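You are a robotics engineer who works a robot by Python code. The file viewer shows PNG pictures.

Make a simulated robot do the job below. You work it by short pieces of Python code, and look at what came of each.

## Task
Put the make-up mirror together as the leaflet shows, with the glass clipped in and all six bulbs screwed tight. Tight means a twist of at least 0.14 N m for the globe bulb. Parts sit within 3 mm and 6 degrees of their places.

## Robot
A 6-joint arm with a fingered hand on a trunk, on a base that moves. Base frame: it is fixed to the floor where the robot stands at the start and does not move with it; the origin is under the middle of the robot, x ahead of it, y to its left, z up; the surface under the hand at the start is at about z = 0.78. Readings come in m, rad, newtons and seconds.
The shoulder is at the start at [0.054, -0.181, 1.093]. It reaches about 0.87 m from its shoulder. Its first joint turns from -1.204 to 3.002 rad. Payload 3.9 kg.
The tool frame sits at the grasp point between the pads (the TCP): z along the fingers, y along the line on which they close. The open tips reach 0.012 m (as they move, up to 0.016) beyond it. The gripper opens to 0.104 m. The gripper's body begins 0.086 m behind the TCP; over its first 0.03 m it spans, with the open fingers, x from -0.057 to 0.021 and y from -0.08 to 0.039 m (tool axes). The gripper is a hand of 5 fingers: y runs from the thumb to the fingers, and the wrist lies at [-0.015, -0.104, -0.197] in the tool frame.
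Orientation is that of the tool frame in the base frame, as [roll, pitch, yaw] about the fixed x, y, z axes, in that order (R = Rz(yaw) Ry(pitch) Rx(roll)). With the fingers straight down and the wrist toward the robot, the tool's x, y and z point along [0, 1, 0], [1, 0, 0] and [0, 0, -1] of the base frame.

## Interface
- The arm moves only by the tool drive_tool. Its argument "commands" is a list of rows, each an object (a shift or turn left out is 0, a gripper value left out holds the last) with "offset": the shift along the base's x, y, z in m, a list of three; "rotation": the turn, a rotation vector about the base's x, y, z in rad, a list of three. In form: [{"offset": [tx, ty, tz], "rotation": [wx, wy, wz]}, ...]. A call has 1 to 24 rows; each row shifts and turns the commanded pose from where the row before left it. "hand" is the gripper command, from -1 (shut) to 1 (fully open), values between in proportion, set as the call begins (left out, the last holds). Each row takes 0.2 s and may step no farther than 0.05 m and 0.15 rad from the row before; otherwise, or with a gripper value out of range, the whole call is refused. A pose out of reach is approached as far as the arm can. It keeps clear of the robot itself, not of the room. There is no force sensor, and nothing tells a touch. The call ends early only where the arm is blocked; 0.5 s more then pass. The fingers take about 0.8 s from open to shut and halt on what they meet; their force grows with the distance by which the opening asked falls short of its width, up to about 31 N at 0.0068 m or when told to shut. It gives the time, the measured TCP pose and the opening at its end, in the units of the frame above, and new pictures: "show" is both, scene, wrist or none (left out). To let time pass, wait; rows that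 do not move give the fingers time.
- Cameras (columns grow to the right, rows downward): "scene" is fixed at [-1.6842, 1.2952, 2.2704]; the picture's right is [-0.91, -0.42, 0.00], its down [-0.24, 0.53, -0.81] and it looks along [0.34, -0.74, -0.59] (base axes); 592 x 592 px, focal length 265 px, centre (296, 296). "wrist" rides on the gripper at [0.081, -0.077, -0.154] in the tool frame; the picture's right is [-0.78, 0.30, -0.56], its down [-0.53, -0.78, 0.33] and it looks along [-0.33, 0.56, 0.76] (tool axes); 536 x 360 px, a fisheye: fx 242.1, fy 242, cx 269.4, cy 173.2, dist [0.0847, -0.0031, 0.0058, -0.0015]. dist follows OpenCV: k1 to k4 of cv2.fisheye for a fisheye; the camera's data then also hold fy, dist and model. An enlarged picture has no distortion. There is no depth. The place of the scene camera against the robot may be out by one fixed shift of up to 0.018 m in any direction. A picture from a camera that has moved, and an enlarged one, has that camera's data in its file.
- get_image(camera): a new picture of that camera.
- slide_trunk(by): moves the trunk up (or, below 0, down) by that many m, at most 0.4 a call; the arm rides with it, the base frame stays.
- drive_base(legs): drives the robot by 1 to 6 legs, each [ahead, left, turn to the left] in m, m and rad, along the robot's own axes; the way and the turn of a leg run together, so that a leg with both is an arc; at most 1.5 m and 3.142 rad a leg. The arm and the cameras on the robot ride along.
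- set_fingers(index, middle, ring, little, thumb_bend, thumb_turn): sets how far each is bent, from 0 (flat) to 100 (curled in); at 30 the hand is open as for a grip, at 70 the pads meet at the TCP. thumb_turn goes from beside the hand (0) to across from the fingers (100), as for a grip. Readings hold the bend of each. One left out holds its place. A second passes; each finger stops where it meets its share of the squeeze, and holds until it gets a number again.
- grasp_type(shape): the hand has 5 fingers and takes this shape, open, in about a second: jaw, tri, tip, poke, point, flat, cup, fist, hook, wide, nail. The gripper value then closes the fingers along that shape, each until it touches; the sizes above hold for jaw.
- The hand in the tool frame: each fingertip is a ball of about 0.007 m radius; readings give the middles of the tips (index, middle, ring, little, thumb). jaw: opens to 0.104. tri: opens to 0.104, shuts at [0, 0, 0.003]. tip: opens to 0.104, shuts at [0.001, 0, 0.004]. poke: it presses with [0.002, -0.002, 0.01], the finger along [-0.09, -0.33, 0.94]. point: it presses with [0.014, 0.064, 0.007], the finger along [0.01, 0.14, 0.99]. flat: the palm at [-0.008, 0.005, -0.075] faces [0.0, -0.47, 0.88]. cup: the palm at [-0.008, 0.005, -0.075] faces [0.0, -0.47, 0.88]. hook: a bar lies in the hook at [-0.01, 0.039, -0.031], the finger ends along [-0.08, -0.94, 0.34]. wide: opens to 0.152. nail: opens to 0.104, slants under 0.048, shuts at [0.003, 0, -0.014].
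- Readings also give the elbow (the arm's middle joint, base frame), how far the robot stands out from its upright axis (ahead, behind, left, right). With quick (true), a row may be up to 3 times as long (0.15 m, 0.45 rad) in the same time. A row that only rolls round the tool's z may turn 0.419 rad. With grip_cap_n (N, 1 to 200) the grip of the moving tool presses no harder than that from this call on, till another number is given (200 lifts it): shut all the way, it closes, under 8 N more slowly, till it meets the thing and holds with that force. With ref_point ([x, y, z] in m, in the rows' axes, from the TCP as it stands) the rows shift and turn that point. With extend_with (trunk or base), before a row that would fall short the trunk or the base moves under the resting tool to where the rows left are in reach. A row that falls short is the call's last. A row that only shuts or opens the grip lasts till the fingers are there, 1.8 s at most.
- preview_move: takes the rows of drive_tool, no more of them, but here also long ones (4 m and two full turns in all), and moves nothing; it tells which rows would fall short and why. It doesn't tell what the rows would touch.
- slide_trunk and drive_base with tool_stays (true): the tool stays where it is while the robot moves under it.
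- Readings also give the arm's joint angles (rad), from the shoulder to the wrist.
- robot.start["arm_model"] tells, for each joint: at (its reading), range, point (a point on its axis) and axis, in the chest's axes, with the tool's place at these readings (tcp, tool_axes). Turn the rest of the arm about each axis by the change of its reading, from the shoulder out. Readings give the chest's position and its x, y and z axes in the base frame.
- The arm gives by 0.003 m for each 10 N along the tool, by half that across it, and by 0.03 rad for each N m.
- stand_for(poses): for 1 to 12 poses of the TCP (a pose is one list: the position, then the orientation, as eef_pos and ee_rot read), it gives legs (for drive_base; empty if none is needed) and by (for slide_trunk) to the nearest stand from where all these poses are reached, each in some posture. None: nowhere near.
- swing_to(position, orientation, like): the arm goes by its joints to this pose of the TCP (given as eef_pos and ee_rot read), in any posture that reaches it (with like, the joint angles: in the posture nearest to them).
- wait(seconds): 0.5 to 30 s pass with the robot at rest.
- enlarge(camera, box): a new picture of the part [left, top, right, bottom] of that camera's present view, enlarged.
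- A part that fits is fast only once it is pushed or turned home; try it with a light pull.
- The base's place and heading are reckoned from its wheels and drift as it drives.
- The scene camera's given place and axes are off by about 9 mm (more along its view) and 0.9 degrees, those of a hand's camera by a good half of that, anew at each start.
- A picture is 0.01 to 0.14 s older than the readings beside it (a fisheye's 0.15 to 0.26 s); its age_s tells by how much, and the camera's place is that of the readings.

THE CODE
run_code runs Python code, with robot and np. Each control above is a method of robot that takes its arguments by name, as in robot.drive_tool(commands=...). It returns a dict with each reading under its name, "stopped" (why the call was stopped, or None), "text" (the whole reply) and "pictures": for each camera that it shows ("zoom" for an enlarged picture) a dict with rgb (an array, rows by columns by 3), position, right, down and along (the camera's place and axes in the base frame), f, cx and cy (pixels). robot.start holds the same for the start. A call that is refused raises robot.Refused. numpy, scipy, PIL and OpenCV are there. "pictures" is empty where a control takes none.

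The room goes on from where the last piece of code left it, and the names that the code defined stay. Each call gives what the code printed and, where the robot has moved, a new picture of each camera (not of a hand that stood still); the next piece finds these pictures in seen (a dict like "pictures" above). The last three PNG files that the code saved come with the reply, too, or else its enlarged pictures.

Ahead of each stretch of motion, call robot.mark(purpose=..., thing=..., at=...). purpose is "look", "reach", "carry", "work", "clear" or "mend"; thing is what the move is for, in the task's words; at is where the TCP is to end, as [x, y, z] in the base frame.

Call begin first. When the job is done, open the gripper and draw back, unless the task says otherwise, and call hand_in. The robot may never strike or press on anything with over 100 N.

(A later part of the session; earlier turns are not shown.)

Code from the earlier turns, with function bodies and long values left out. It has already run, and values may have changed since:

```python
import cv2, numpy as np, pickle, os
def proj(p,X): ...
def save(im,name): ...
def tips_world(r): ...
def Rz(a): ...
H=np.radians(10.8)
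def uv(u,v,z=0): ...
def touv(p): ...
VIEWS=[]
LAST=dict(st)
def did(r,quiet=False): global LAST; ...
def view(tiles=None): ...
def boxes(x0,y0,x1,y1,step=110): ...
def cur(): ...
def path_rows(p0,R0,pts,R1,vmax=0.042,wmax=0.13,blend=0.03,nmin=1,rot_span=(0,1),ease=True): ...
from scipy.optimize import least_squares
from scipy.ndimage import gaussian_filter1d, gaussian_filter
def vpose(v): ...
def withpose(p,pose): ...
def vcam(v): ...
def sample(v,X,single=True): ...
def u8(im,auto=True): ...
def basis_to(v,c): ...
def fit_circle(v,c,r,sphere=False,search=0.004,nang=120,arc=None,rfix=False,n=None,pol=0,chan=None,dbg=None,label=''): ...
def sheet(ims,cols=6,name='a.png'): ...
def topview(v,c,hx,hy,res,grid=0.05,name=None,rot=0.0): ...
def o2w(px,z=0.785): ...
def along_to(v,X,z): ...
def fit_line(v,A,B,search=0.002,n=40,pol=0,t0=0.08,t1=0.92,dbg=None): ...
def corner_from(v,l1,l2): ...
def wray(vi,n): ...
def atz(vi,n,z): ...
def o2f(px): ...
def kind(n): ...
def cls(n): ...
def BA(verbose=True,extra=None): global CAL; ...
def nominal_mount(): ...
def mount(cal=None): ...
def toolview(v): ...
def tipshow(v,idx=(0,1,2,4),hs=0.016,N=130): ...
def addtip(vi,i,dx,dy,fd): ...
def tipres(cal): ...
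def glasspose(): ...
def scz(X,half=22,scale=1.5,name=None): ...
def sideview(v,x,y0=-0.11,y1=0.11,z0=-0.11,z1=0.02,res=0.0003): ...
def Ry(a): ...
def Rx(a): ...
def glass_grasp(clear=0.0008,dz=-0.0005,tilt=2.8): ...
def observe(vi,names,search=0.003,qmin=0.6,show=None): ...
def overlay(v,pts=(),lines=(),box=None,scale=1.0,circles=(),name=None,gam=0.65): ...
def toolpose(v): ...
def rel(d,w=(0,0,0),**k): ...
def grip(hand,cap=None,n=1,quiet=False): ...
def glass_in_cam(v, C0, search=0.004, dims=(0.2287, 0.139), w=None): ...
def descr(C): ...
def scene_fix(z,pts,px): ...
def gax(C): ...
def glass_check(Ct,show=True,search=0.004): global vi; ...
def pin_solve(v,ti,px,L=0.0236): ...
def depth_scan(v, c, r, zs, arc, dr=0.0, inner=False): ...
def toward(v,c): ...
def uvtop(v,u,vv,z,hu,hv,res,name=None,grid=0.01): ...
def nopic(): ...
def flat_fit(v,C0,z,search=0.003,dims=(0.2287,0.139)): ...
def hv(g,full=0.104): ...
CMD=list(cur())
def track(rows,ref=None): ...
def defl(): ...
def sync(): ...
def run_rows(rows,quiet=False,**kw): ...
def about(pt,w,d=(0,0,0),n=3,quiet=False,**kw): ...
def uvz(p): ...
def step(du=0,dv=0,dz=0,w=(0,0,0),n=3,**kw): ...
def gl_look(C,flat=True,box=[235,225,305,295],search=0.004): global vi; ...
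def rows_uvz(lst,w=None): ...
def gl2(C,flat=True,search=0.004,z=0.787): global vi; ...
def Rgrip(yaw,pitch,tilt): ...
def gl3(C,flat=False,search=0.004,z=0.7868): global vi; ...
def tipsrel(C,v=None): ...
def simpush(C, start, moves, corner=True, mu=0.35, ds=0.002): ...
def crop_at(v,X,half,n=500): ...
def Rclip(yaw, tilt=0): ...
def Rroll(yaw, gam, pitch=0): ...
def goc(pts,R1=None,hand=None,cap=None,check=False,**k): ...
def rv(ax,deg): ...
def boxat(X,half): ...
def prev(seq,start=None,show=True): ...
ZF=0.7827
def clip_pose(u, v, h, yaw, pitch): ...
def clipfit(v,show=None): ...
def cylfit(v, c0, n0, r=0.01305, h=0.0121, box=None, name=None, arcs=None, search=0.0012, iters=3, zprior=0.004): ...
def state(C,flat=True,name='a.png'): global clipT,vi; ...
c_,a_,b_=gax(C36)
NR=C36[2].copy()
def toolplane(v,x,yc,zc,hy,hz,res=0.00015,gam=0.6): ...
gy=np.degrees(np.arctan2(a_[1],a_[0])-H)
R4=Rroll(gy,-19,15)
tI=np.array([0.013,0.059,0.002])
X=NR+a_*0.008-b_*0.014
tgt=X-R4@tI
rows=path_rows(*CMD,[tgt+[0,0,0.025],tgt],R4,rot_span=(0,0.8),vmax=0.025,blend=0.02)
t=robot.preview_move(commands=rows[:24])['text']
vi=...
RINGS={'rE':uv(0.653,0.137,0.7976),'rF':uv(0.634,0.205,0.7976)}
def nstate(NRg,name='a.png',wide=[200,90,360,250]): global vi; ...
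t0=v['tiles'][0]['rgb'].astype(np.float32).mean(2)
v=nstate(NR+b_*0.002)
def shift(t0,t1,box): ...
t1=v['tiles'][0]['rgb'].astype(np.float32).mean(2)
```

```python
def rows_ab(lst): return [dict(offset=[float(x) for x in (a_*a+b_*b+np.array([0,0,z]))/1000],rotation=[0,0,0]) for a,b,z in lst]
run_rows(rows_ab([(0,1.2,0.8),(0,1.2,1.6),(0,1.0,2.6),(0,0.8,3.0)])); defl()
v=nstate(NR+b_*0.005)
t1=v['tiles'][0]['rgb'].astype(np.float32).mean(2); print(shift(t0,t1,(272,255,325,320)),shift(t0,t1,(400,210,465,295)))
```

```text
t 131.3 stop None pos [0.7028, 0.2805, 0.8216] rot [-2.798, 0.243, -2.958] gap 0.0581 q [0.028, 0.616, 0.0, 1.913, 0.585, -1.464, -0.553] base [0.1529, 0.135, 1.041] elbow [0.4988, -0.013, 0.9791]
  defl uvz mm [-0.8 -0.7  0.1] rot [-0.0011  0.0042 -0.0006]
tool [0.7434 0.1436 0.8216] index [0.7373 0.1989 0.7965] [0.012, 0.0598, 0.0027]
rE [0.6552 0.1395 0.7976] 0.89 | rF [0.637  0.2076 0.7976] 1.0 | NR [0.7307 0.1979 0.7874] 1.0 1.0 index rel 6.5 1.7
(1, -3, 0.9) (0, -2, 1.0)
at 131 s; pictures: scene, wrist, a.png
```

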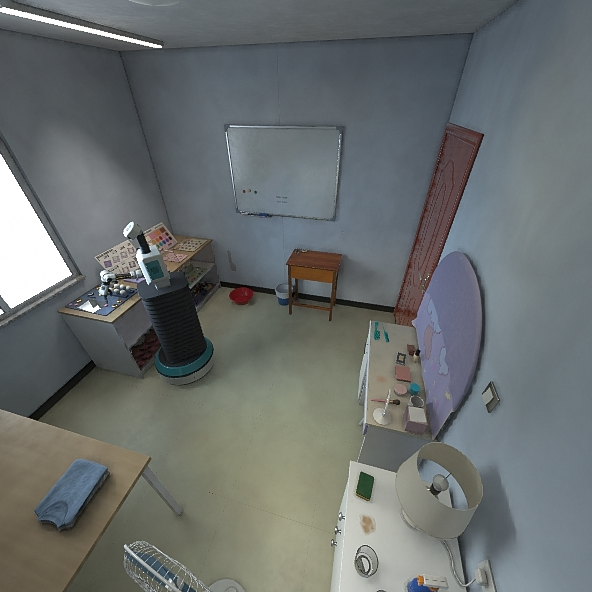

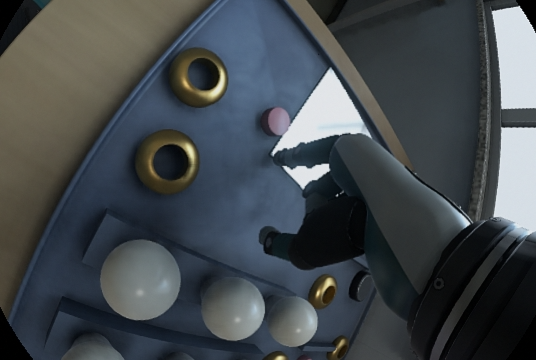

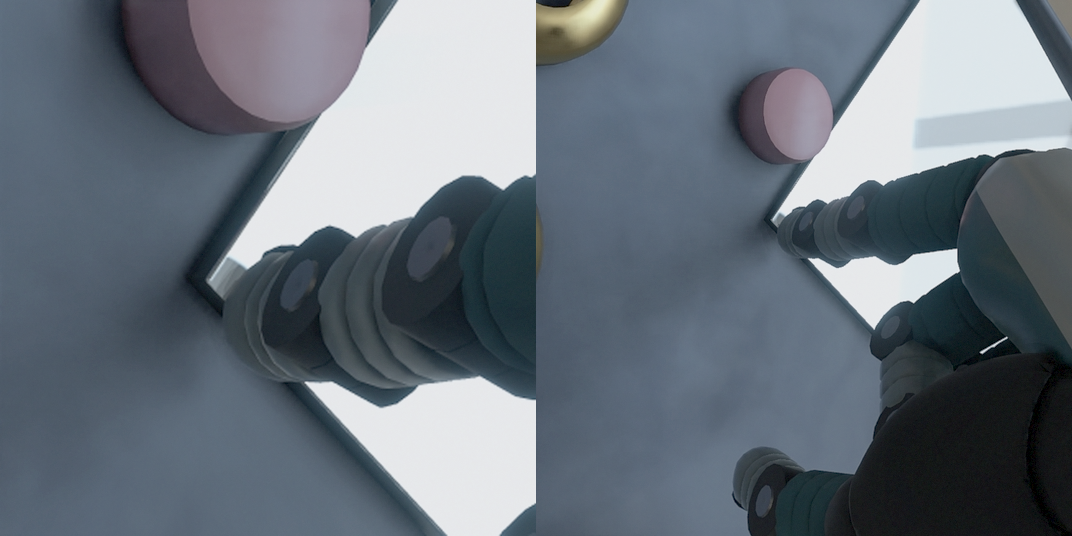

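```python
RK=Rroll(-8,7,0); kn=uv(0.857,0.060,0.8007)
sync(); p0=CMD[0].copy(); tgt=uv(0.845,0.085,0.885)
rows=path_rows(*CMD,[p0+uv(0.02,0.005,0.055),tgt],RK,rot_span=(0.2,1)); t=robot.preview_move(commands=rows[:24])['text']; print(len(rows),t)
ok=prev([(tgt,RK),(kn+[0,0,0.03],RK),(kn-[0,0,0.004],RK)])
if t.startswith('every') and ok:
    robot.mark(purpose='mend',thing='silver knob (as a pusher for the glass edge)',at=[float(x) for x in kn])
    run_rows(rows); defl()
    did(robot.grasp_type(shape='tri')); did(robot.wait(seconds=0.5)); print(LAST['fingertips'])
    v=view(boxes(130,110,350,330,110)); vi=len(VIEWS)-1
    f=fit_circle(v,kn,0.012,search=0.006); print(uvz(f['c']),f['r'],f['q'])
    uvtop(v,0.85,0.06,0.8007,0.09,0.09,0.0002,grid=0.01,name='a.png')
```

```text
7 every row is in reach
fingertips at the last pose, as now bent (base frame): [[0.798, 0.3, 0.889], [0.825, 0.228, 0.942], [0.84, 0.225, 0.946], [0.852, 0.227, 0.95], [0.815, 0.229, 0.88]]
every row is in reach
t 133.7 stop None pos [0.8154, 0.2414, 0.8847] rot [3.019, 0.004, -3.085] gap 0.0584 q [-0.082, 1.281, 0.0, 1.511, 1.854, -0.864, -0.888] base [0.1529, 0.135, 1.041] elbow [0.6007, -0.0846, 1.1496]
  defl uvz mm [ 1.2 -0.7 -0.3] rot [-0.0001 -0.004   0.0077]
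t 134.6 stop None pos [0.815, 0.2415, 0.8845] rot [3.019, 0.004, -3.085] gap 0.0956 q [-0.082, 1.279, 0.0, 1.511, 1.854, -0.866, -0.888] base [0.1529, 0.135, 1.041] elbow [0.6007, -0.0846, 1.1496]
t 135.2 stop None pos [0.815, 0.2415, 0.8845] rot [3.019, 0.004, -3.085] gap 0.1034 q [-0.082, 1.279, 0.0, 1.511, 1.854, -0.864, -0.888] base [0.1529, 0.135, 1.041] elbow [0.6007, -0.0846, 1.1496]
[[0.0088, 0.0579, 0.0025], [-0.009, 0.0591, 0.0037], [-0.0246, -0.0066, -0.0547], [-0.0357, -0.0078, -0.062], [-0.0006, -0.0598, 0.0025]]
[0.8565 0.0605 0.8007] 0.012093172056351888 1.0
at 135 s; pictures: scene, wrist, a.png
```

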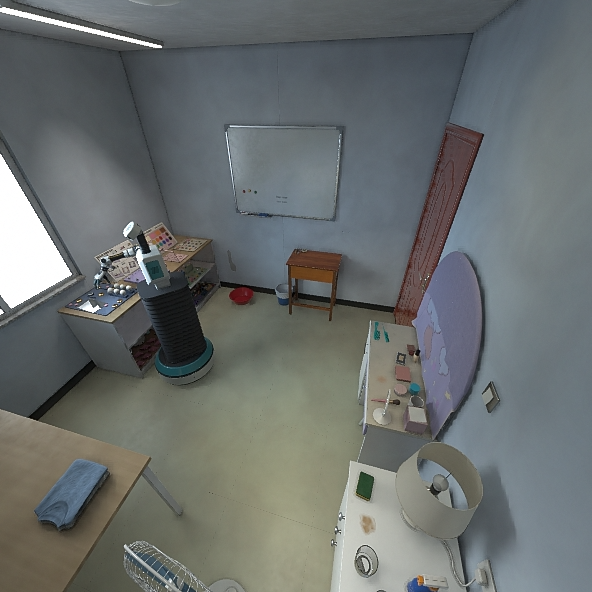

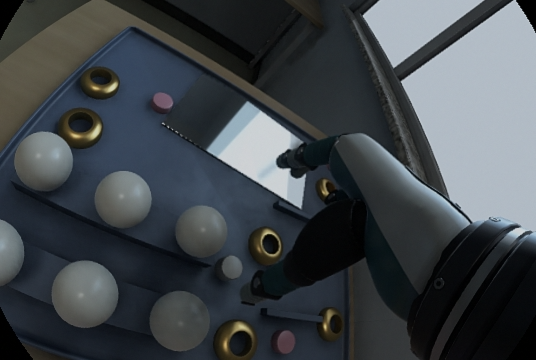

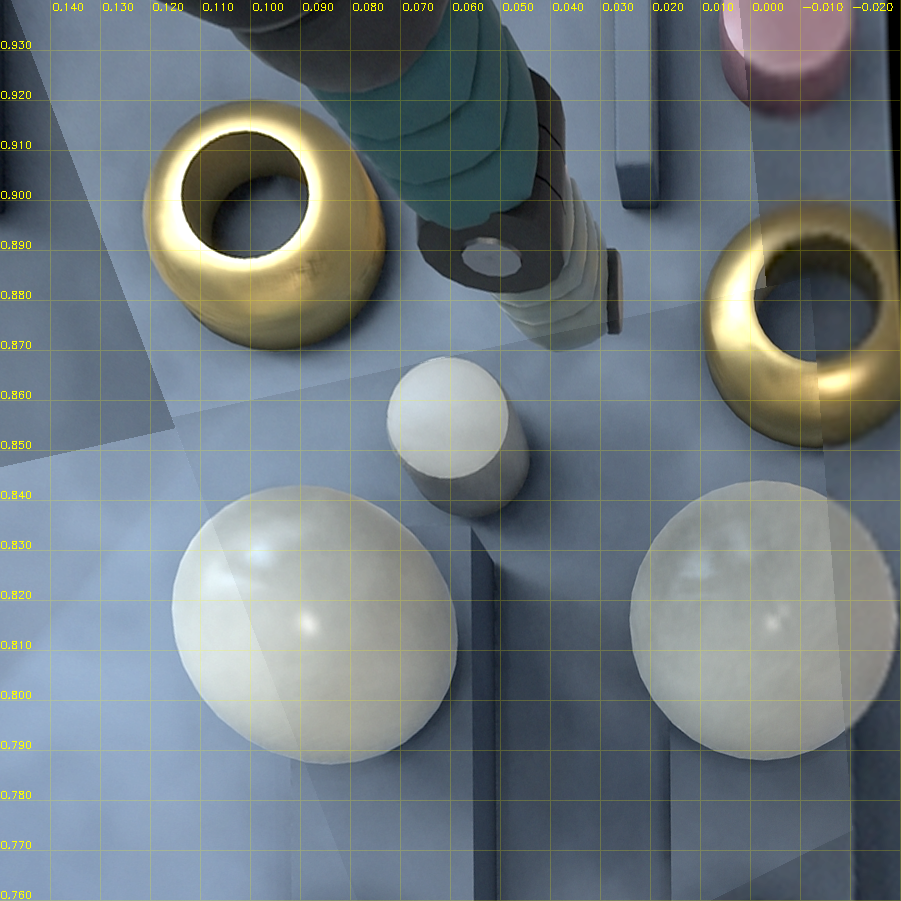

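```python
kn=f['c'].copy(); tgt=np.r_[kn[:2],0.7998]+uv(0,-0.0005,0)
CMD[0],CMD[1]=toolpose(VIEWS[-1])
goc([tgt+uv(0.003,0,0.06),tgt+[0,0,0.022]],RK,hand=hv(0.04),vmax=0.02)
v=view([[215,160,305,280]]); vi=len(VIEWS)-1
f=fit_circle(v,kn,0.012,search=0.004); p_,R_=toolpose(v); print('tool',uvz(p_),'knob',uvz(f['c']),f['q'],f['r'],LAST['fingertips'])
d=np.r_[f['c'][:2],0.7998]+uv(0,-0.0005,0)-p_; print(d)
save(u8(v['tiles'][0]['rgb'].astype(float)**0.6*9),'a.png')
```

```text
t 137.3 stop None pos [0.8309, 0.2197, 0.8232] rot [3.022, -0.005, -3.096] gap 0.0399 q [0.042, 1.087, 0.0, 1.29, 1.754, -0.986, -1.061] base [0.1529, 0.135, 1.041] elbow [0.5866, -0.0622, 1.0972]
  n 5
  defl uvz mm [0.8 0.1 1.4] rot [-0.0019  0.0053 -0.0033]
tool [0.8567 0.06   0.8223] knob [0.8572 0.0596 0.8007] 1.0 0.012066267491383691 [[0.0088, 0.0271, 0.0045], [-0.0082, 0.0267, 0.004], [-0.0246, -0.0066, -0.0547], [-0.0357, -0.0078, -0.062], [0.0001, -0.028, 0.0028]]
[ 0.0007 -0.0008 -0.0225]
at 137 s; pictures: scene, wrist, a.png
```

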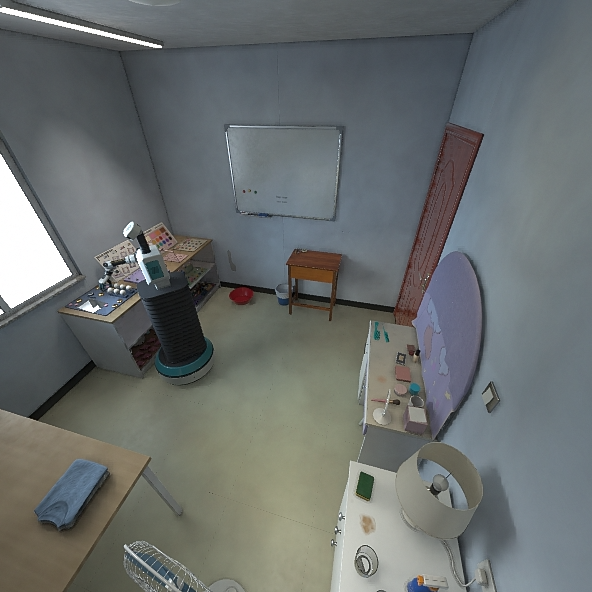

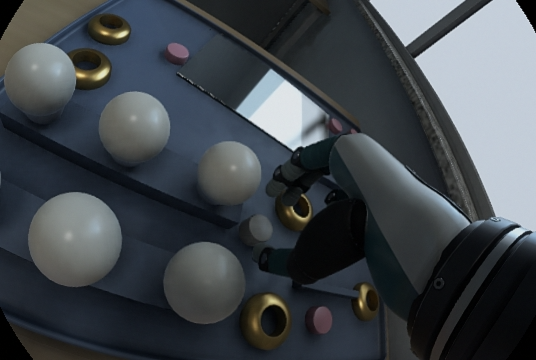

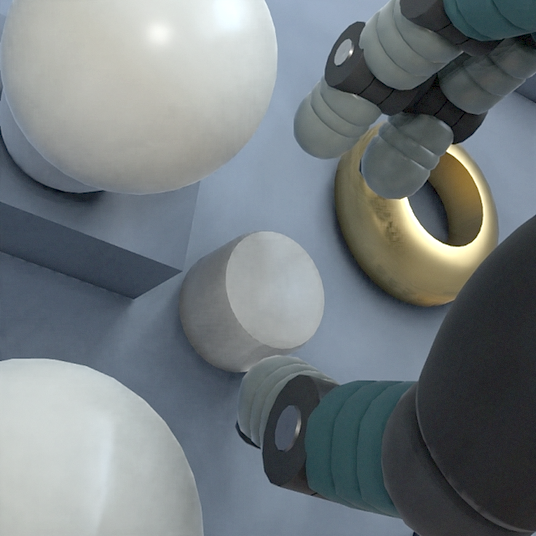

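```python
step(0.0003,-0.0008,-0.0222,n=3)
grip(-1,cap=12,n=3)
def knobfit(v,c0,n0,name=None,r=0.01205,h=0.018,search=0.002,iters=3):
    P,Rc=vpose(v); c=np.array(c0,float); n=np.array(n0,float)
    for it in range(iters):
        e1=(P-c)-n*(n@(P-c)); e1/=np.linalg.norm(e1); e2=np.cross(n,e1); pts=[]; sr=search*(1 if it==0 else 0.4)
        for dz,A in((0,np.linspace(-np.pi,np.pi,90)),(h,np.linspace(-1.3,1.3,50))):
            D=np.cos(A)[:,None]*e1+np.sin(A)[:,None]*e2; rs=np.arange(r-sr-0.0005,r+sr+0.0005,0.00005)
            X=c-n*dz+D[:,None]*rs[None,:,None]; im=np.sqrt(np.maximum(sample(v,X),0))*16
            g=np.linalg.norm(gaussian_filter1d(im,3,axis=1,order=1),axis=2)
            for k in range(len(A)):
                j=10+g[k,10:-10].argmax()
                if 10<j<len(rs)-11 and g[k,j]>0.25: d=X[k,j]-P; pts.append((dz,d/np.linalg.norm(d)))
        dzs=np.array([a for a,b in pts]); ds=np.array([b for a,b in pts])
        def res(x):
            nn=n+x[3]*e1+x[4]*e2; nn/=np.linalg.norm(nn); cc=c+x[:3]-dzs[:,None]*nn
            t=((cc-P)@nn)/(ds@nn); return np.r_[(np.linalg.norm(P+ds*t[:,None]-cc,axis=1)-r)/0.0001,(c+x[:3]-c0)/0.002,x[3:]/0.1]
        s=least_squares(res,np.zeros(5),loss='cauchy',x_scale=[.001]*3+[.05]*2); c=c+s.x[:3]; n=n+s.x[3]*e1+s.x[4]*e2; n/=np.linalg.norm(n)
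    q=(np.abs(s.fun[:-5])<1.5).mean()
    if name:
        z=withpose(v['tiles'][-1],vpose(v)); im=cv2.resize(u8(z['rgb'].astype(float)**0.6*9),None,fx=1.6,fy=1.6,interpolation=cv2.INTER_CUBIC)
        A=np.linspace(0,2*np.pi,80); e1=e1-n*(n@e1); e1/=np.linalg.norm(e1); e2=np.cross(n,e1); D=np.cos(A)[:,None]*e1+np.sin(A)[:,None]*e2
        for dz in(0,h): cv2.polylines(im,[np.round((proj(z,c-n*dz+D*r)*1.6-0.5)*16).astype(np.int32)],False,(255,0,0),1,cv2.LINE_AA,4)
        p_,R_=toolpose(v)
        for t in np.array(v['r']['fingertips'])[[0,1,4]]:
            X=p_+R_@t; cv2.circle(im,tuple(int(a) for a in proj(z,X)*1.6),int(z['f']*1.6*0.007/np.linalg.norm(X-P)),(255,255,0),1,cv2.LINE_AA)
        save(im,name)
    p_,R_=toolpose(v); print('knob top in tool',((c-p_)@R_*1000).round(1),'axis',(n@R_).round(3),'q %.2f'%q,'world',uvz(c).round(4),np.r_[touv(n),n[2]].round(3))
    return c,n,q
v=view([[232,180,307,255]]); vi=len(VIEWS)-1
c,n,q=knobfit(v,kn,np.array([0,0,1.]),name='a.png'); print(uvz(toolpose(v)[0]))
```

```text
t 138.2 stop None pos [0.831, 0.2199, 0.7991] rot [3.022, -0.005, -3.094] gap 0.0399 q [0.093, 1.019, 0.0, 1.215, 1.707, -1.016, -1.117] base [0.1529, 0.135, 1.041] elbow [0.5788, -0.0492, 1.0765]
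  defl uvz mm [ 0.7  1.1 -0.5] rot [-0.0019  0.0053 -0.0013]
t 139.9 stop None pos [0.8312, 0.2183, 0.8] rot [3.021, -0.004, -3.096] gap 0.0179 q [0.093, 1.019, 0.0, 1.215, 1.707, -1.016, -1.117] base [0.1529, 0.135, 1.041] elbow [0.5788, -0.0492, 1.0765]
  tips [[0.009, 0.0136, 0.0046], [-0.0092, 0.014, 0.0032], [-0.0253, -0.0065, -0.0587], [-0.0357, -0.0078, -0.0651], [-0.0002, -0.0197, 0.0032]] [64.0, 65.0, 97.0, 98.0, 61.0, 100.0]
knob top in tool [ 1.  -2.2 -1.6] axis [ 0.025  0.124 -0.992] q 0.79 world [0.8562 0.0583 0.8015] [-0.02   0.009  1.   ]
[0.8575 0.0605 0.8002]
at 140 s; pictures: scene, wrist, a.png
```

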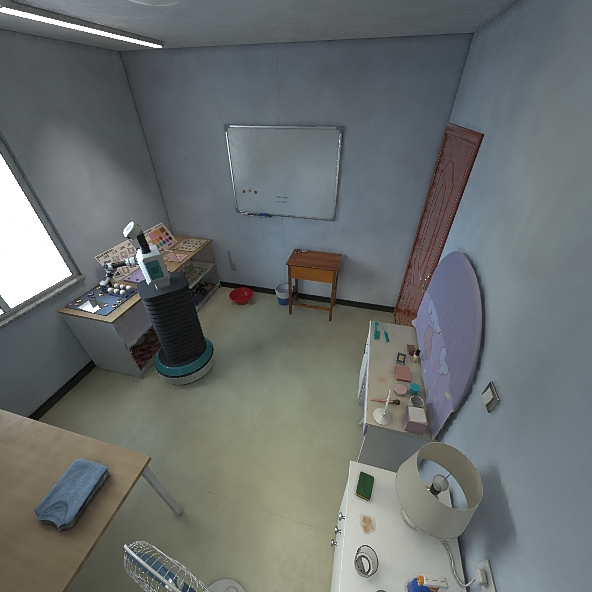

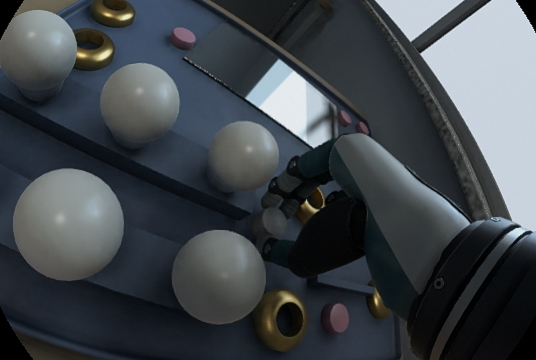

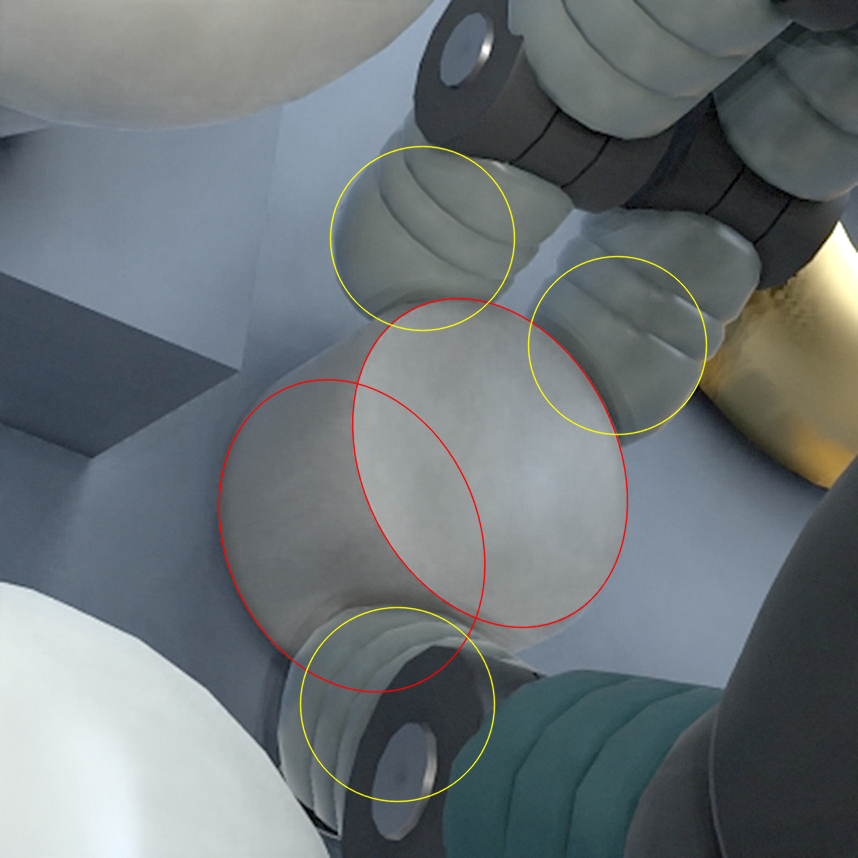

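```python
p_,R_=toolpose(v); CMD[0],CMD[1]=p_.copy(),R_.copy()
kT=(c-[0,0,0.0006]-p_)@R_; kN=np.array([0,0,1.])@R_; kB=kT-kN*0.018; print(kB)
NR=uv(0.7295,0.1975,0.7868)
R5=Rroll(gy,9,0); B=NR+a_*0.007-b_*0.0165; B[2]=ZF+0.0025
tgt=B-R5@kB; p0=CMD[0].copy()
pts=[p0+uv(0.008,0.003,0.03),uv(0.862,0.172,0.832),tgt+[0,0,0.02],tgt]
rows=path_rows(*CMD,pts,R5,vmax=0.035,blend=0.025); t=robot.preview_move(commands=rows[:24])['text']; print(len(rows),t)
if t.startswith('every'):
    robot.mark(purpose='mend',thing='glass (lift its edge with the knob)',at=[float(x) for x in tgt])
    run_rows(rows); defl(); print(LAST['fingertips'])
    v=view([[200,90,360,250],[140,120,250,300],[232,180,307,255]]); vi=len(VIEWS)-1
    p_,R_=toolpose(v); c,n,q=knobfit(v,p_+R_@kT,R_@kN,name='a.png'); print(uvz(p_),uvz(c-n*0.018))
```

```text
[ 0.0009 -0.0044  0.0169]
9 every row is in reach
fingertips at the last pose, as now bent (base frame): [[0.678, 0.329, 0.8], [0.696, 0.331, 0.801], [0.715, 0.302, 0.859], [0.726, 0.301, 0.864], [0.69, 0.297, 0.795]]
t 142.2 stop None pos [0.6875, 0.317, 0.802] rot [2.983, 0.005, -3.051] gap 0.0165 q [-0.12, 0.852, 0.0, 1.791, 1.264, -0.859, -0.616] base [0.1529, 0.135, 1.041] elbow [0.5311, -0.0706, 1.0302]
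  defl uvz mm [-1.3  0.5 -0.6] rot [ 0.001  -0.0051 -0.0063]
[[0.0097, 0.0131, 0.0038], [-0.0078, 0.0129, 0.0044], [-0.025, -0.0047, -0.0655], [-0.0372, -0.0061, -0.0692], [-0.0001, -0.0187, 0.0036]]
knob top in tool [ 1.6 -2.4 -2.1] axis [ 0.01   0.12  -0.993] q 0.70 world [0.7333 0.1795 0.8042] [-0.016 -0.038  0.999]
[0.7352 0.182  0.8025] [0.7336 0.1802 0.7862]
at 142 s; pictures: scene, wrist, a.png
```

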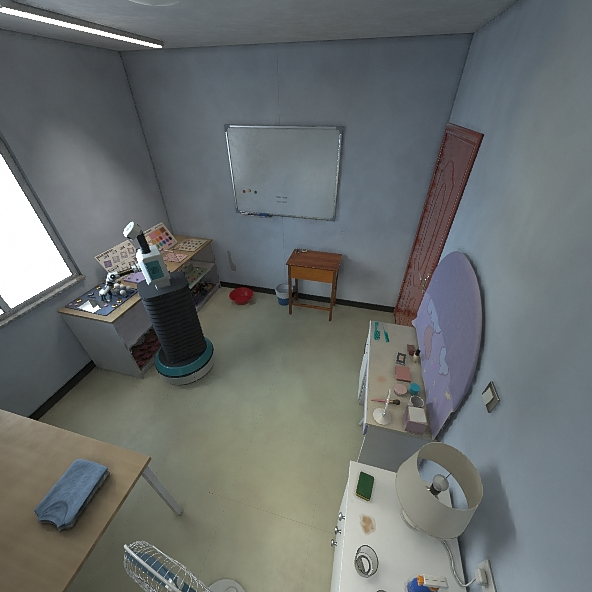

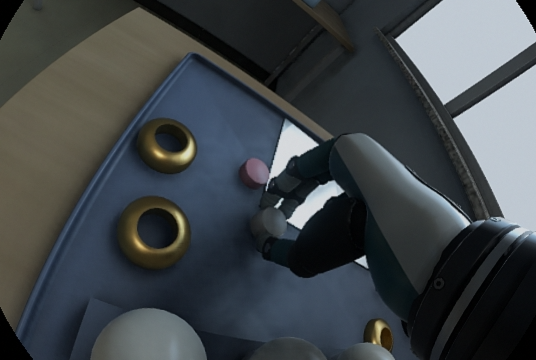

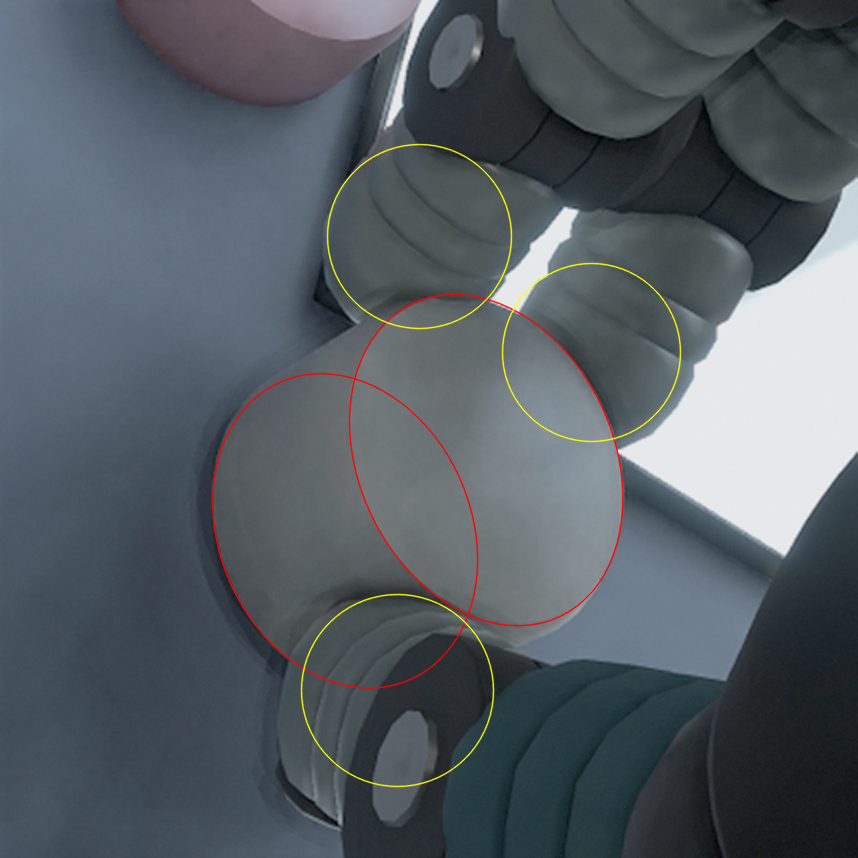

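```python
def kstate(name='a.png'):
    global vi,kT,kN
    v=view([[200,90,360,250],[110,110,250,280],[232,180,307,255]]); vi=len(VIEWS)-1
    p_,R_=toolpose(v); c,n,q=knobfit(v,p_+R_@kT,R_@kN,name=name); print('tool',uvz(p_).round(4),'knob bottom',uvz(c-n*0.018).round(4))
    if q>0.55: kT=(c-p_)@R_; kN=n@R_
    for k in RINGS:
        f=fit_circle(v,RINGS[k],0.01285,search=0.006)
        if f: print(k,uvz(f['c']).round(4),round(f['q'],2),'d %.2f'%(f['r']*2000),end=' | '); RINGS[k]=f['c'] if f['q']>0.5 else RINGS[k]
    print(); save(cv2.resize(u8(v['tiles'][0]['rgb'].astype(float)**0.6*9),None,fx=1.5,fy=1.5,interpolation=cv2.INTER_CUBIC),'b.png'); return v
v=kstate()
run_rows(rows_ab([(0.5,1.5,-2.0),(0.5,3,-1.2),(0,3.5,0),(0,2,0)])); defl(); print(LAST['fingertips'])
v=kstate()
```

```text
knob top in tool [ 1.7 -2.5 -2.2] axis [ 0.009  0.12  -0.993] q 0.71 world [0.7333 0.1794 0.8043] [-0.015 -0.038  0.999]
tool [0.7352 0.182  0.8025] knob bottom [0.7335 0.1801 0.7863]
rE [0.6537 0.1409 0.7976] 1.0 d 25.88 | rF [0.6356 0.2087 0.7976] 1.0 d 25.87 | 
t 143.5 stop None pos [0.6875, 0.3245, 0.7995] rot [2.984, 0.003, -3.051] gap 0.0145 q [-0.08, 0.806, 0.0, 1.77, 1.23, -0.901, -0.623] base [0.1529, 0.1349, 1.041] elbow [0.5263, -0.0584, 1.0173]
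  defl uvz mm [-1.8 -2.   0.1] rot [ 0.0002 -0.003  -0.0063]
[[0.0087, 0.0098, 0.0039], [-0.0091, 0.0099, 0.0017], [-0.0249, -0.0042, -0.066], [-0.0356, -0.0052, -0.0703], [0.0007, -0.0169, 0.002]]
knob top in tool [ 1.7 -2.5 -3.3] axis [-0.022  0.174 -0.984] q 0.63 world [0.7359 0.1882 0.8022] [0.021 0.015 1.   ]
tool [0.7379 0.191  0.7994] knob bottom [0.7355 0.1879 0.7842]
rE [0.6547 0.1437 0.7976] 1.0 d 25.99 | rF [0.6368 0.2117 0.7976] 0.99 d 25.97 |
at 143 s; pictures: scene, wrist, a.png, b.png
```

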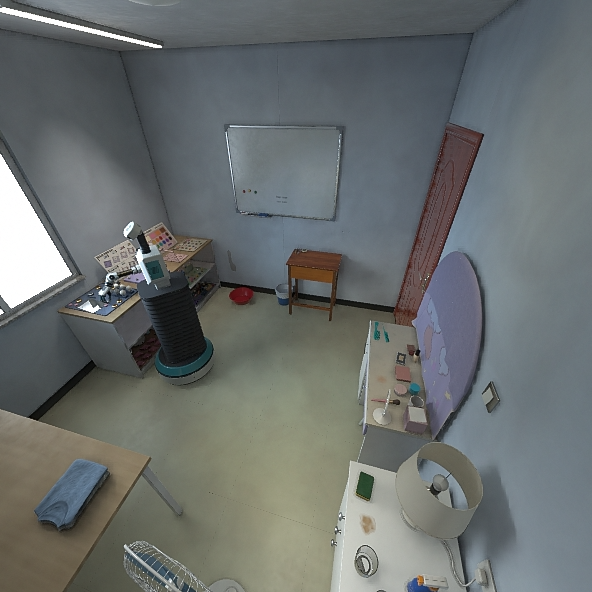

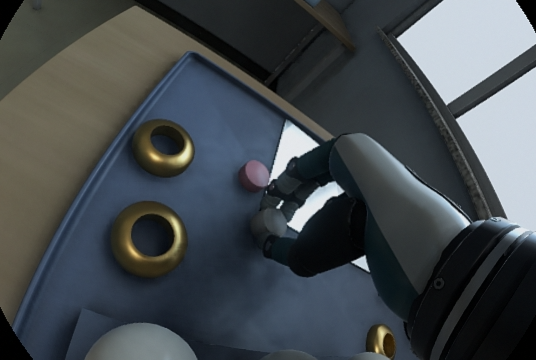

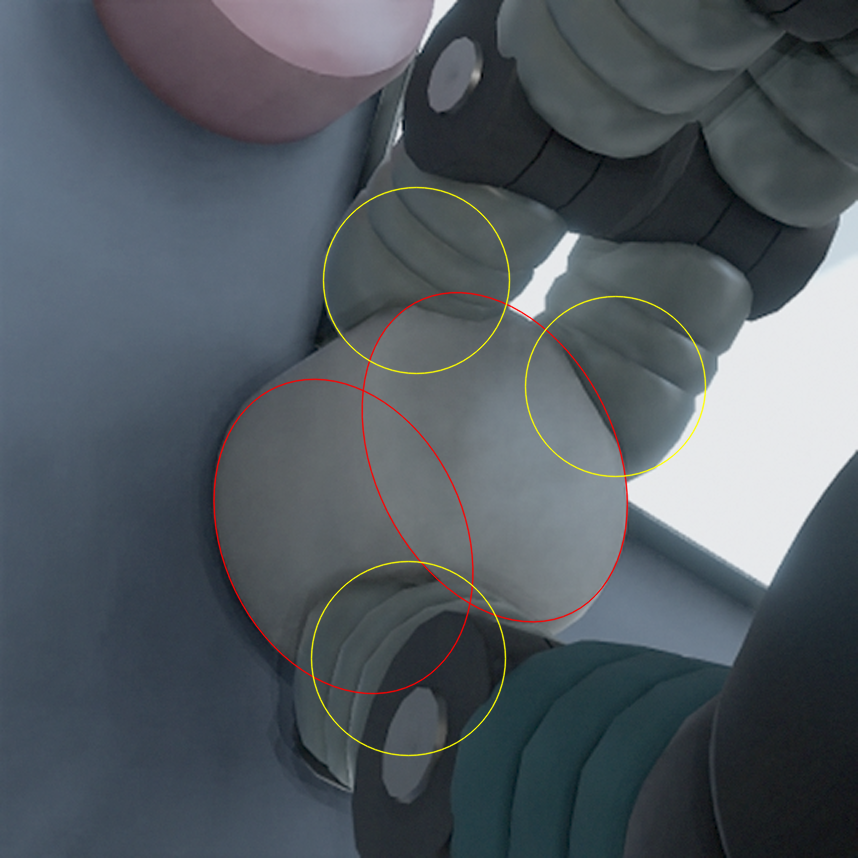

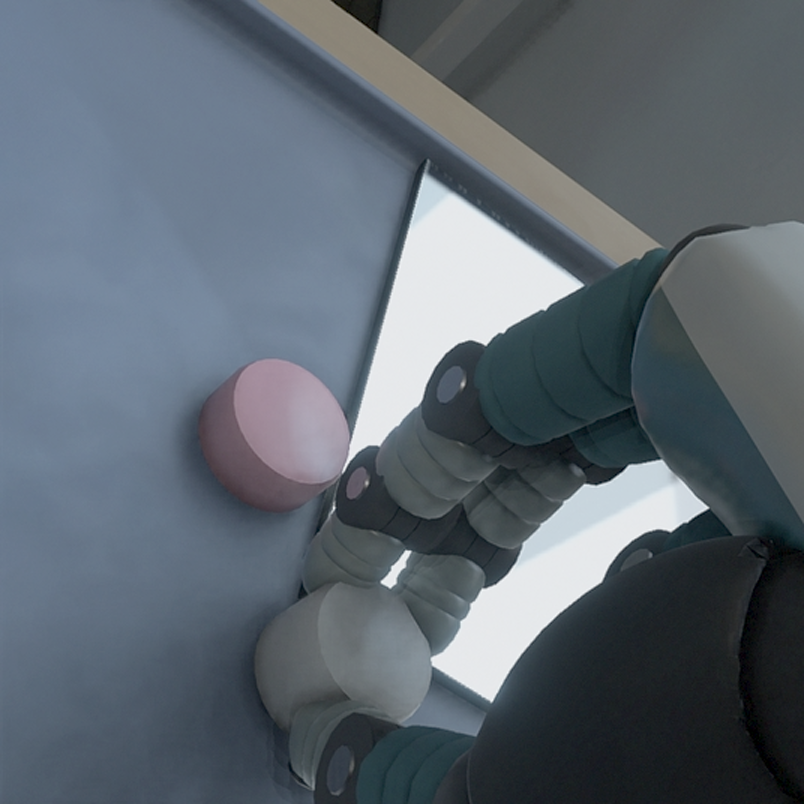

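```python
run_rows(rows_ab([(0,1.2,1.0),(0,1.2,2.5),(0,1.0,4),(0,1.0,4.5),(0,1.0,4.5),(-1.5,0.8,3),(-3.5,0.8,0.5),(-3.5,0.7,0),(-2,0.5,0)])); defl(); print(LAST['fingertips'])
v=kstate()
```

```text
t 146.0 stop None pos [0.6777, 0.3325, 0.8176] rot [2.983, 0.003, -3.051] gap 0.0125 q [-0.091, 0.824, 0.0, 1.847, 1.192, -0.911, -0.538] base [0.1529, 0.135, 1.041] elbow [0.5261, -0.0628, 1.0216]
  defl uvz mm [-0.2 -1.4 -1.8] rot [ 0.0012 -0.0031 -0.0063]
[[0.0087, 0.0098, 0.0039], [-0.0094, 0.0097, 0.0028], [-0.0249, -0.0042, -0.066], [-0.0356, -0.0052, -0.0703], [0.0001, -0.0159, 0.0025]]
knob top in tool [ 1.8 -1.7 -2.7] axis [-0.032  0.165 -0.986] q 0.64 world [0.7267 0.1976 0.8211] [0.03  0.004 1.   ]
tool [0.7288 0.1995 0.8187] knob bottom [0.7262 0.1975 0.8031]
rE [0.6549 0.1449 0.7976] 1.0 d 25.91 | rF [0.6373 0.2129 0.7976] 1.0 d 25.90 |
at 146 s; pictures: scene, wrist, a.png, b.png
```

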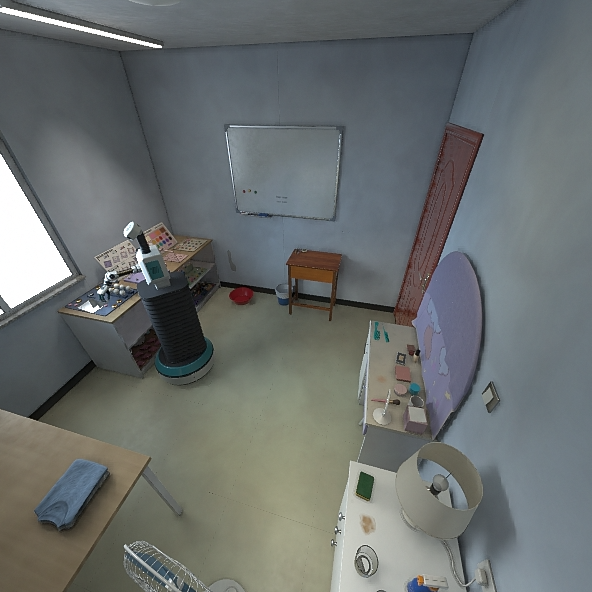

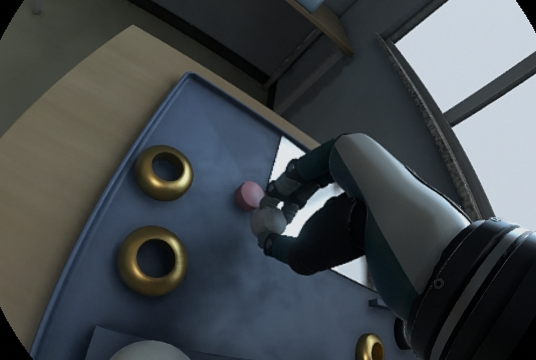

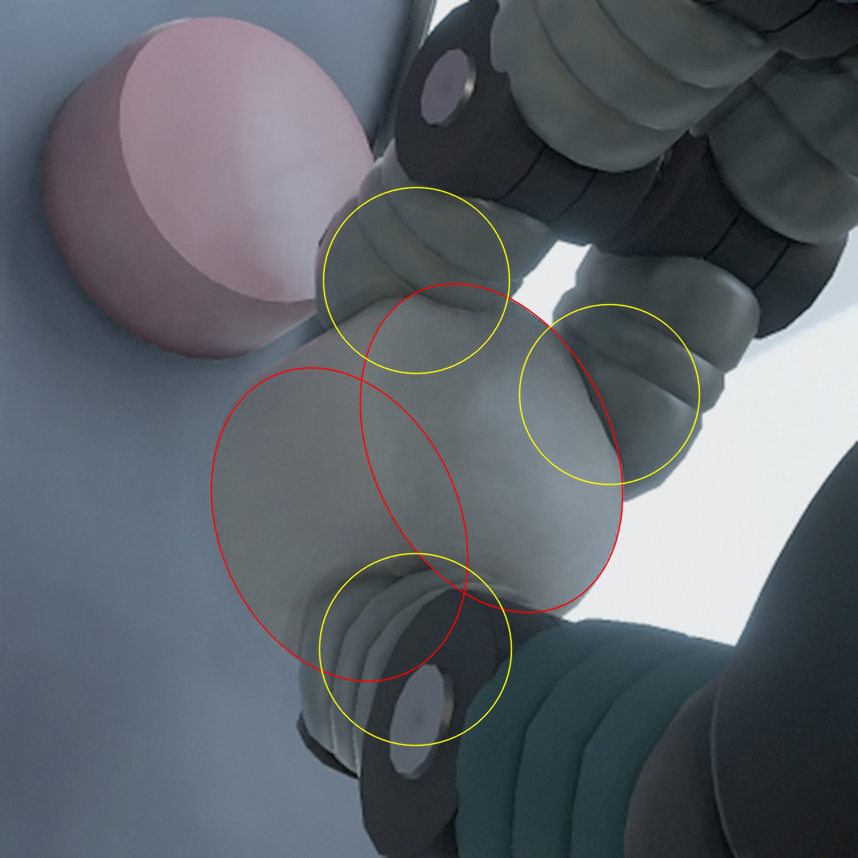

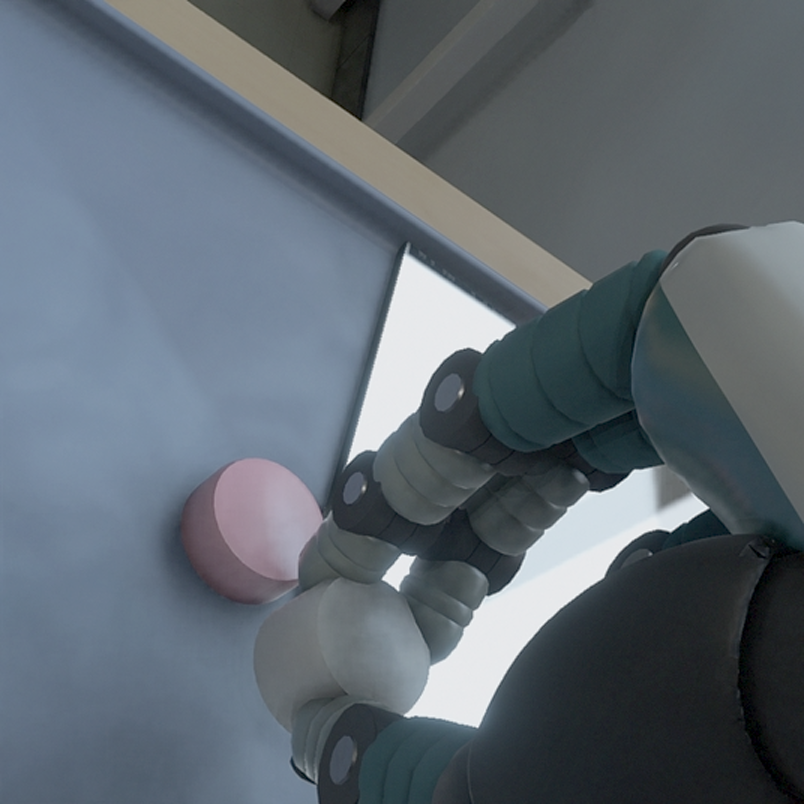

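```python
NR=uv(0.7305,0.2015,0.7868); kB=kT-kN*0.018; print(kB)
def Rnear(yaw,g): 
    ey_=Rz(H+np.radians(yaw))[:,1]; return rv(ey_,-g)@Rclip(yaw)
B0=NR+b_*0.066-a_*0.0165; B0[2]=ZF+0.002; print(uvz(B0))
CMD[0],CMD[1]=toolpose(VIEWS[-1])
for y in(-5,5,15,25,35):
    R6=Rnear(y,9); print(y,end=' '); prev([(B0-R6@kB+[0,0,0.02],R6),(B0-R6@kB,R6)])
for du,y in((0.03,10),(0.04,0),(0.07,-5),(0.11,-9)):
  for g in(9,18):
    R6=Rnear(35,9); R7=Rnear(y,g); print(du,y,g,end=' '); prev([(B0-R6@kB+[0,0,0.02],R6),(B0+uv(du,0,0)-R7@kB,R7)])
```

```text
[ 0.0024 -0.0047  0.0151]
[0.7201 0.2687 0.7847]
-5 every row is in reach
5 every row is in reach
15 every row is in reach
25 every row is in reach
35 every row is in reach
0.03 10 9 every row is in reach
0.03 10 18 every row is in reach
0.04 0 9 every row is in reach
0.04 0 18 every row is in reach
0.07 -5 9 every row is in reach
0.07 -5 18 every row is in reach
0.11 -9 9 every row is in reach
0.11 -9 18 every row is in reach
at 146 s; pictures: scene, wrist
```

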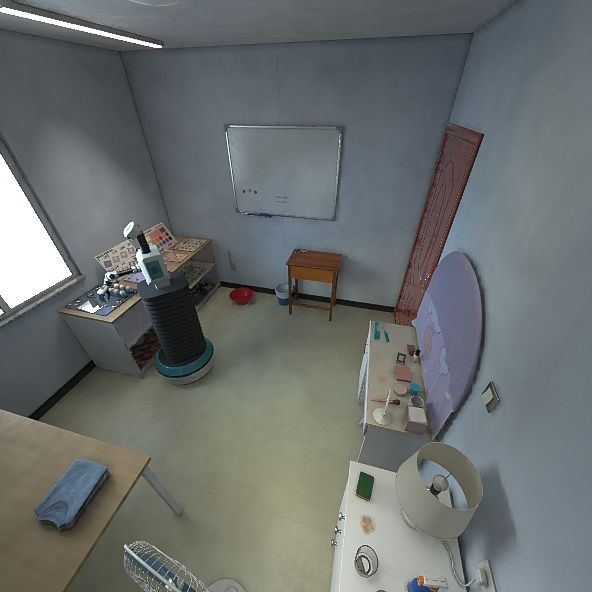

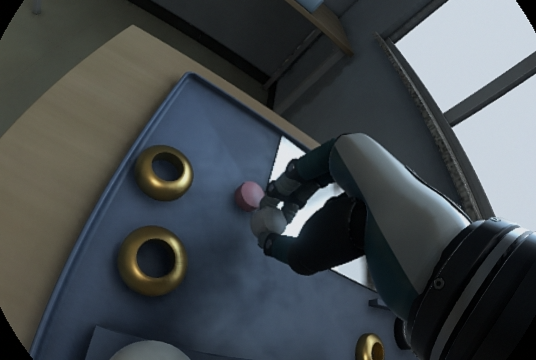

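```python
R6=Rnear(-4,9); tgt=B0-R6@kB; p0=CMD[0].copy()
rows=path_rows(*CMD,[tgt+[0,0,0.021],tgt],R6,rot_span=(0,0.8),wmax=0.148,blend=0.012); t=robot.preview_move(commands=rows[:24])['text']; print(len(rows),t)
def kstate2(name='a.png',top=None):
    global vi,kT,kN
    v=view([[100,0,230,130],[200,0,330,130],[100,100,230,230],[200,100,330,230],[290,0,420,130],[232,180,307,255]]); vi=len(VIEWS)-1
    p_,R_=toolpose(v); c,n,q=knobfit(v,p_+R_@kT,R_@kN,name=name); print('tool',uvz(p_).round(4),'knob bottom',uvz(c-n*0.018).round(4))
    if q>0.55: kT=(c-p_)@R_; kN=n@R_
    if top: save(u8(uvtop(v,top,0.24,0.7868,0.2,0.15,0.0004,grid=0.02).astype(float)*1.2),'b.png')
    return v
if t.startswith('every'):
    robot.mark(purpose='mend',thing='glass (push it lengthwise to a stop)',at=[float(x) for x in tgt])
    run_rows(rows); defl(); print(LAST['fingertips']); v=kstate2(top=0.90)
```

```text
15 every row is in reach
fingertips at the last pose, as now bent (base frame): [[0.668, 0.407, 0.797], [0.669, 0.389, 0.799], [0.647, 0.37, 0.864], [0.647, 0.359, 0.868], [0.643, 0.395, 0.795]]
t 149.3 stop None pos [0.6589, 0.3976, 0.7996] rot [2.984, -0.001, 1.693] gap 0.012 q [0.164, -0.068, 0.0, 1.592, -0.717, -1.239, 0.979] base [0.1529, 0.135, 1.041] elbow [0.3334, 0.132, 0.9248]
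  defl uvz mm [-0.5  0.9 -0.7] rot [ 0.001  -0.0006  0.0035]
[[0.0087, 0.0098, 0.0039], [-0.0094, 0.0097, 0.0028], [-0.0249, -0.0042, -0.066], [-0.0356, -0.0052, -0.0703], [0.0004, -0.0166, 0.0027]]
knob top in tool [ 2.4 -2.5 -3.6] axis [-0.025  0.144 -0.989] q 0.62 world [0.7202 0.2697 0.804 ] [-0.012 -0.027  1.   ]
tool [0.723  0.2671 0.8009] knob bottom [0.7204 0.2702 0.786 ]
at 149 s; pictures: scene, wrist, a.png, b.png
```

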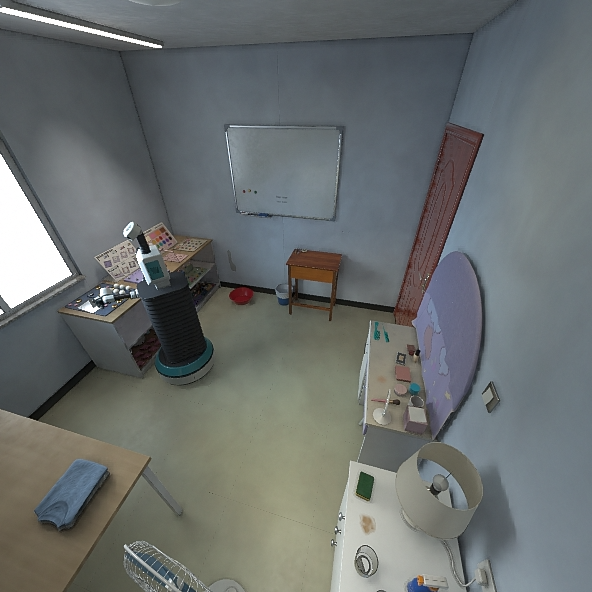

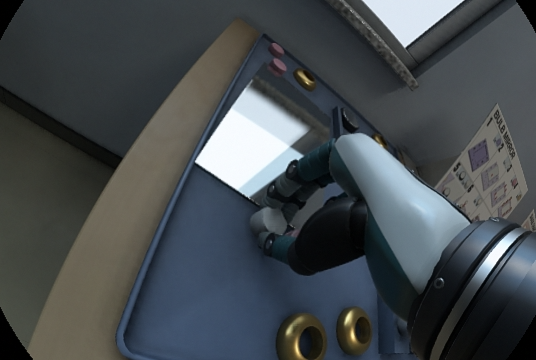

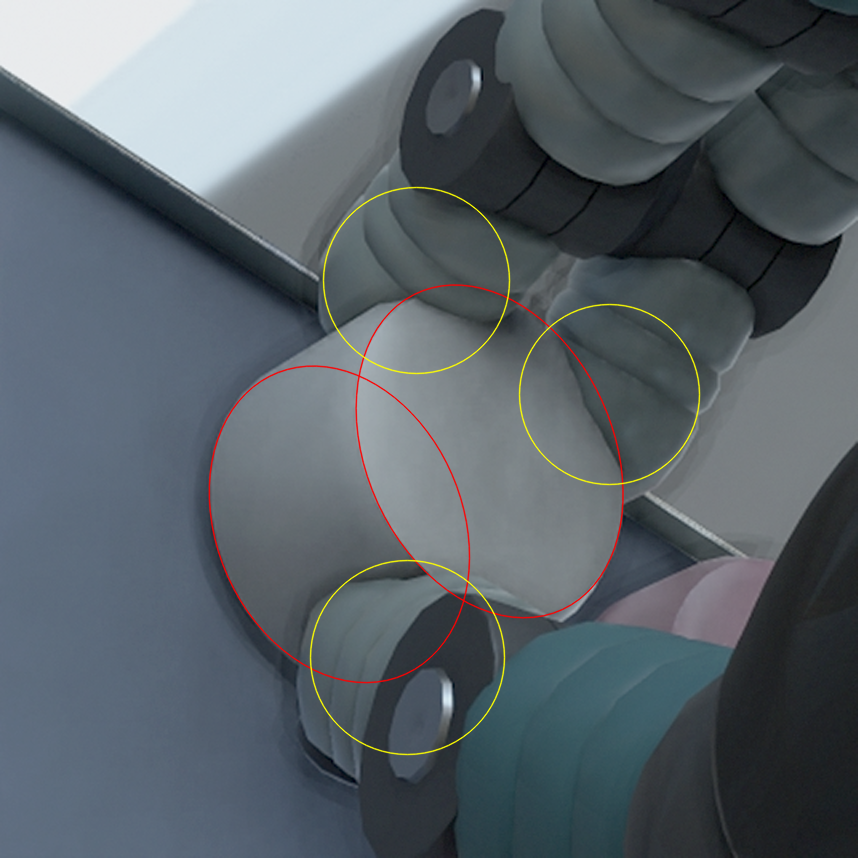

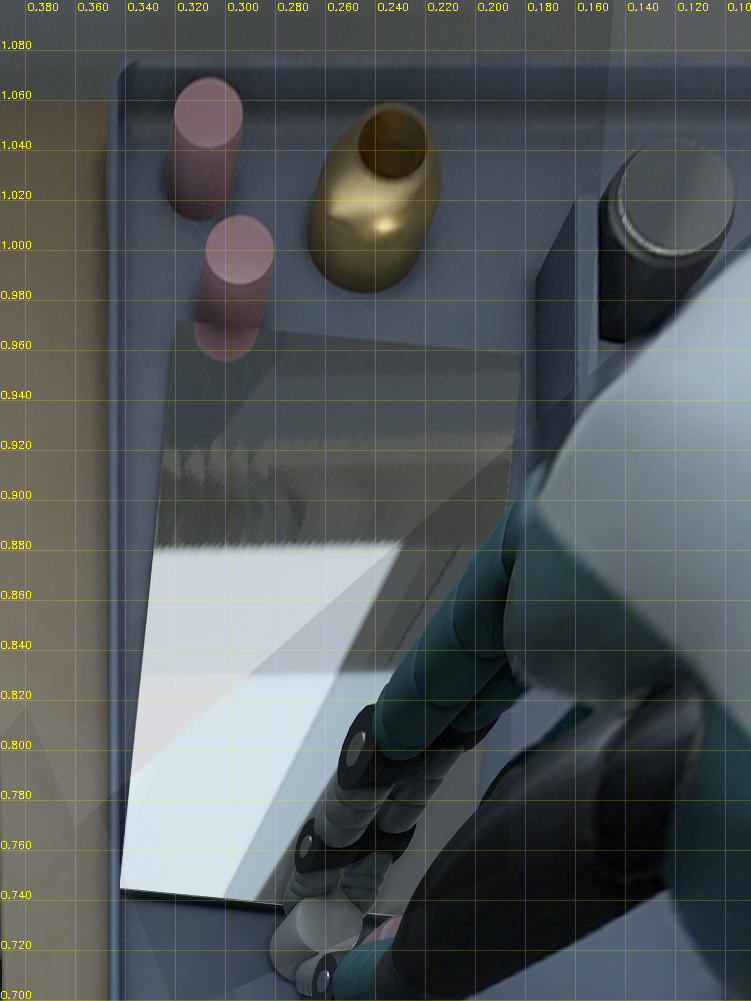

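```python
robot.mark(purpose='mend',thing='glass (push it lengthwise to a stop)',at=[float(x) for x in cur()[0]+uv(0.05,0,-0.002)])
run_rows(rows_uvz([(0.002,0,-0.002),(0.005,-0.0005,-0.0003)]+[(0.008,-0.0003,0)]*5+[(0.004,0,0)])); defl(); print(LAST['fingertips']); v=kstate2(top=0.93)
```

```text
t 151.4 stop None pos [0.7093, 0.406, 0.7975] rot [2.989, -0.003, 1.697] gap 0.0117 q [0.257, 0.04, 0.0, 1.47, -0.613, -1.213, 0.995] base [0.1529, 0.135, 1.041] elbow [0.3819, 0.1414, 0.9342]
  defl uvz mm [-0.4  1.7 -0.5] rot [0.0033 0.0043 0.0075]
[[0.008, 0.0096, 0.0043], [-0.0094, 0.0097, 0.0028], [-0.0249, -0.0042, -0.066], [-0.0356, -0.0052, -0.0703], [-0.0012, -0.0159, 0.0018]]
knob top in tool [ 1.9 -2.3 -3.5] axis [-0.033  0.156 -0.987] q 0.60 world [0.769  0.2662 0.8018] [ 0.001 -0.035  0.999]
tool [0.7717 0.2641 0.7988] knob bottom [0.769  0.2668 0.7838]
at 151 s; pictures: scene, wrist, a.png, b.png
```

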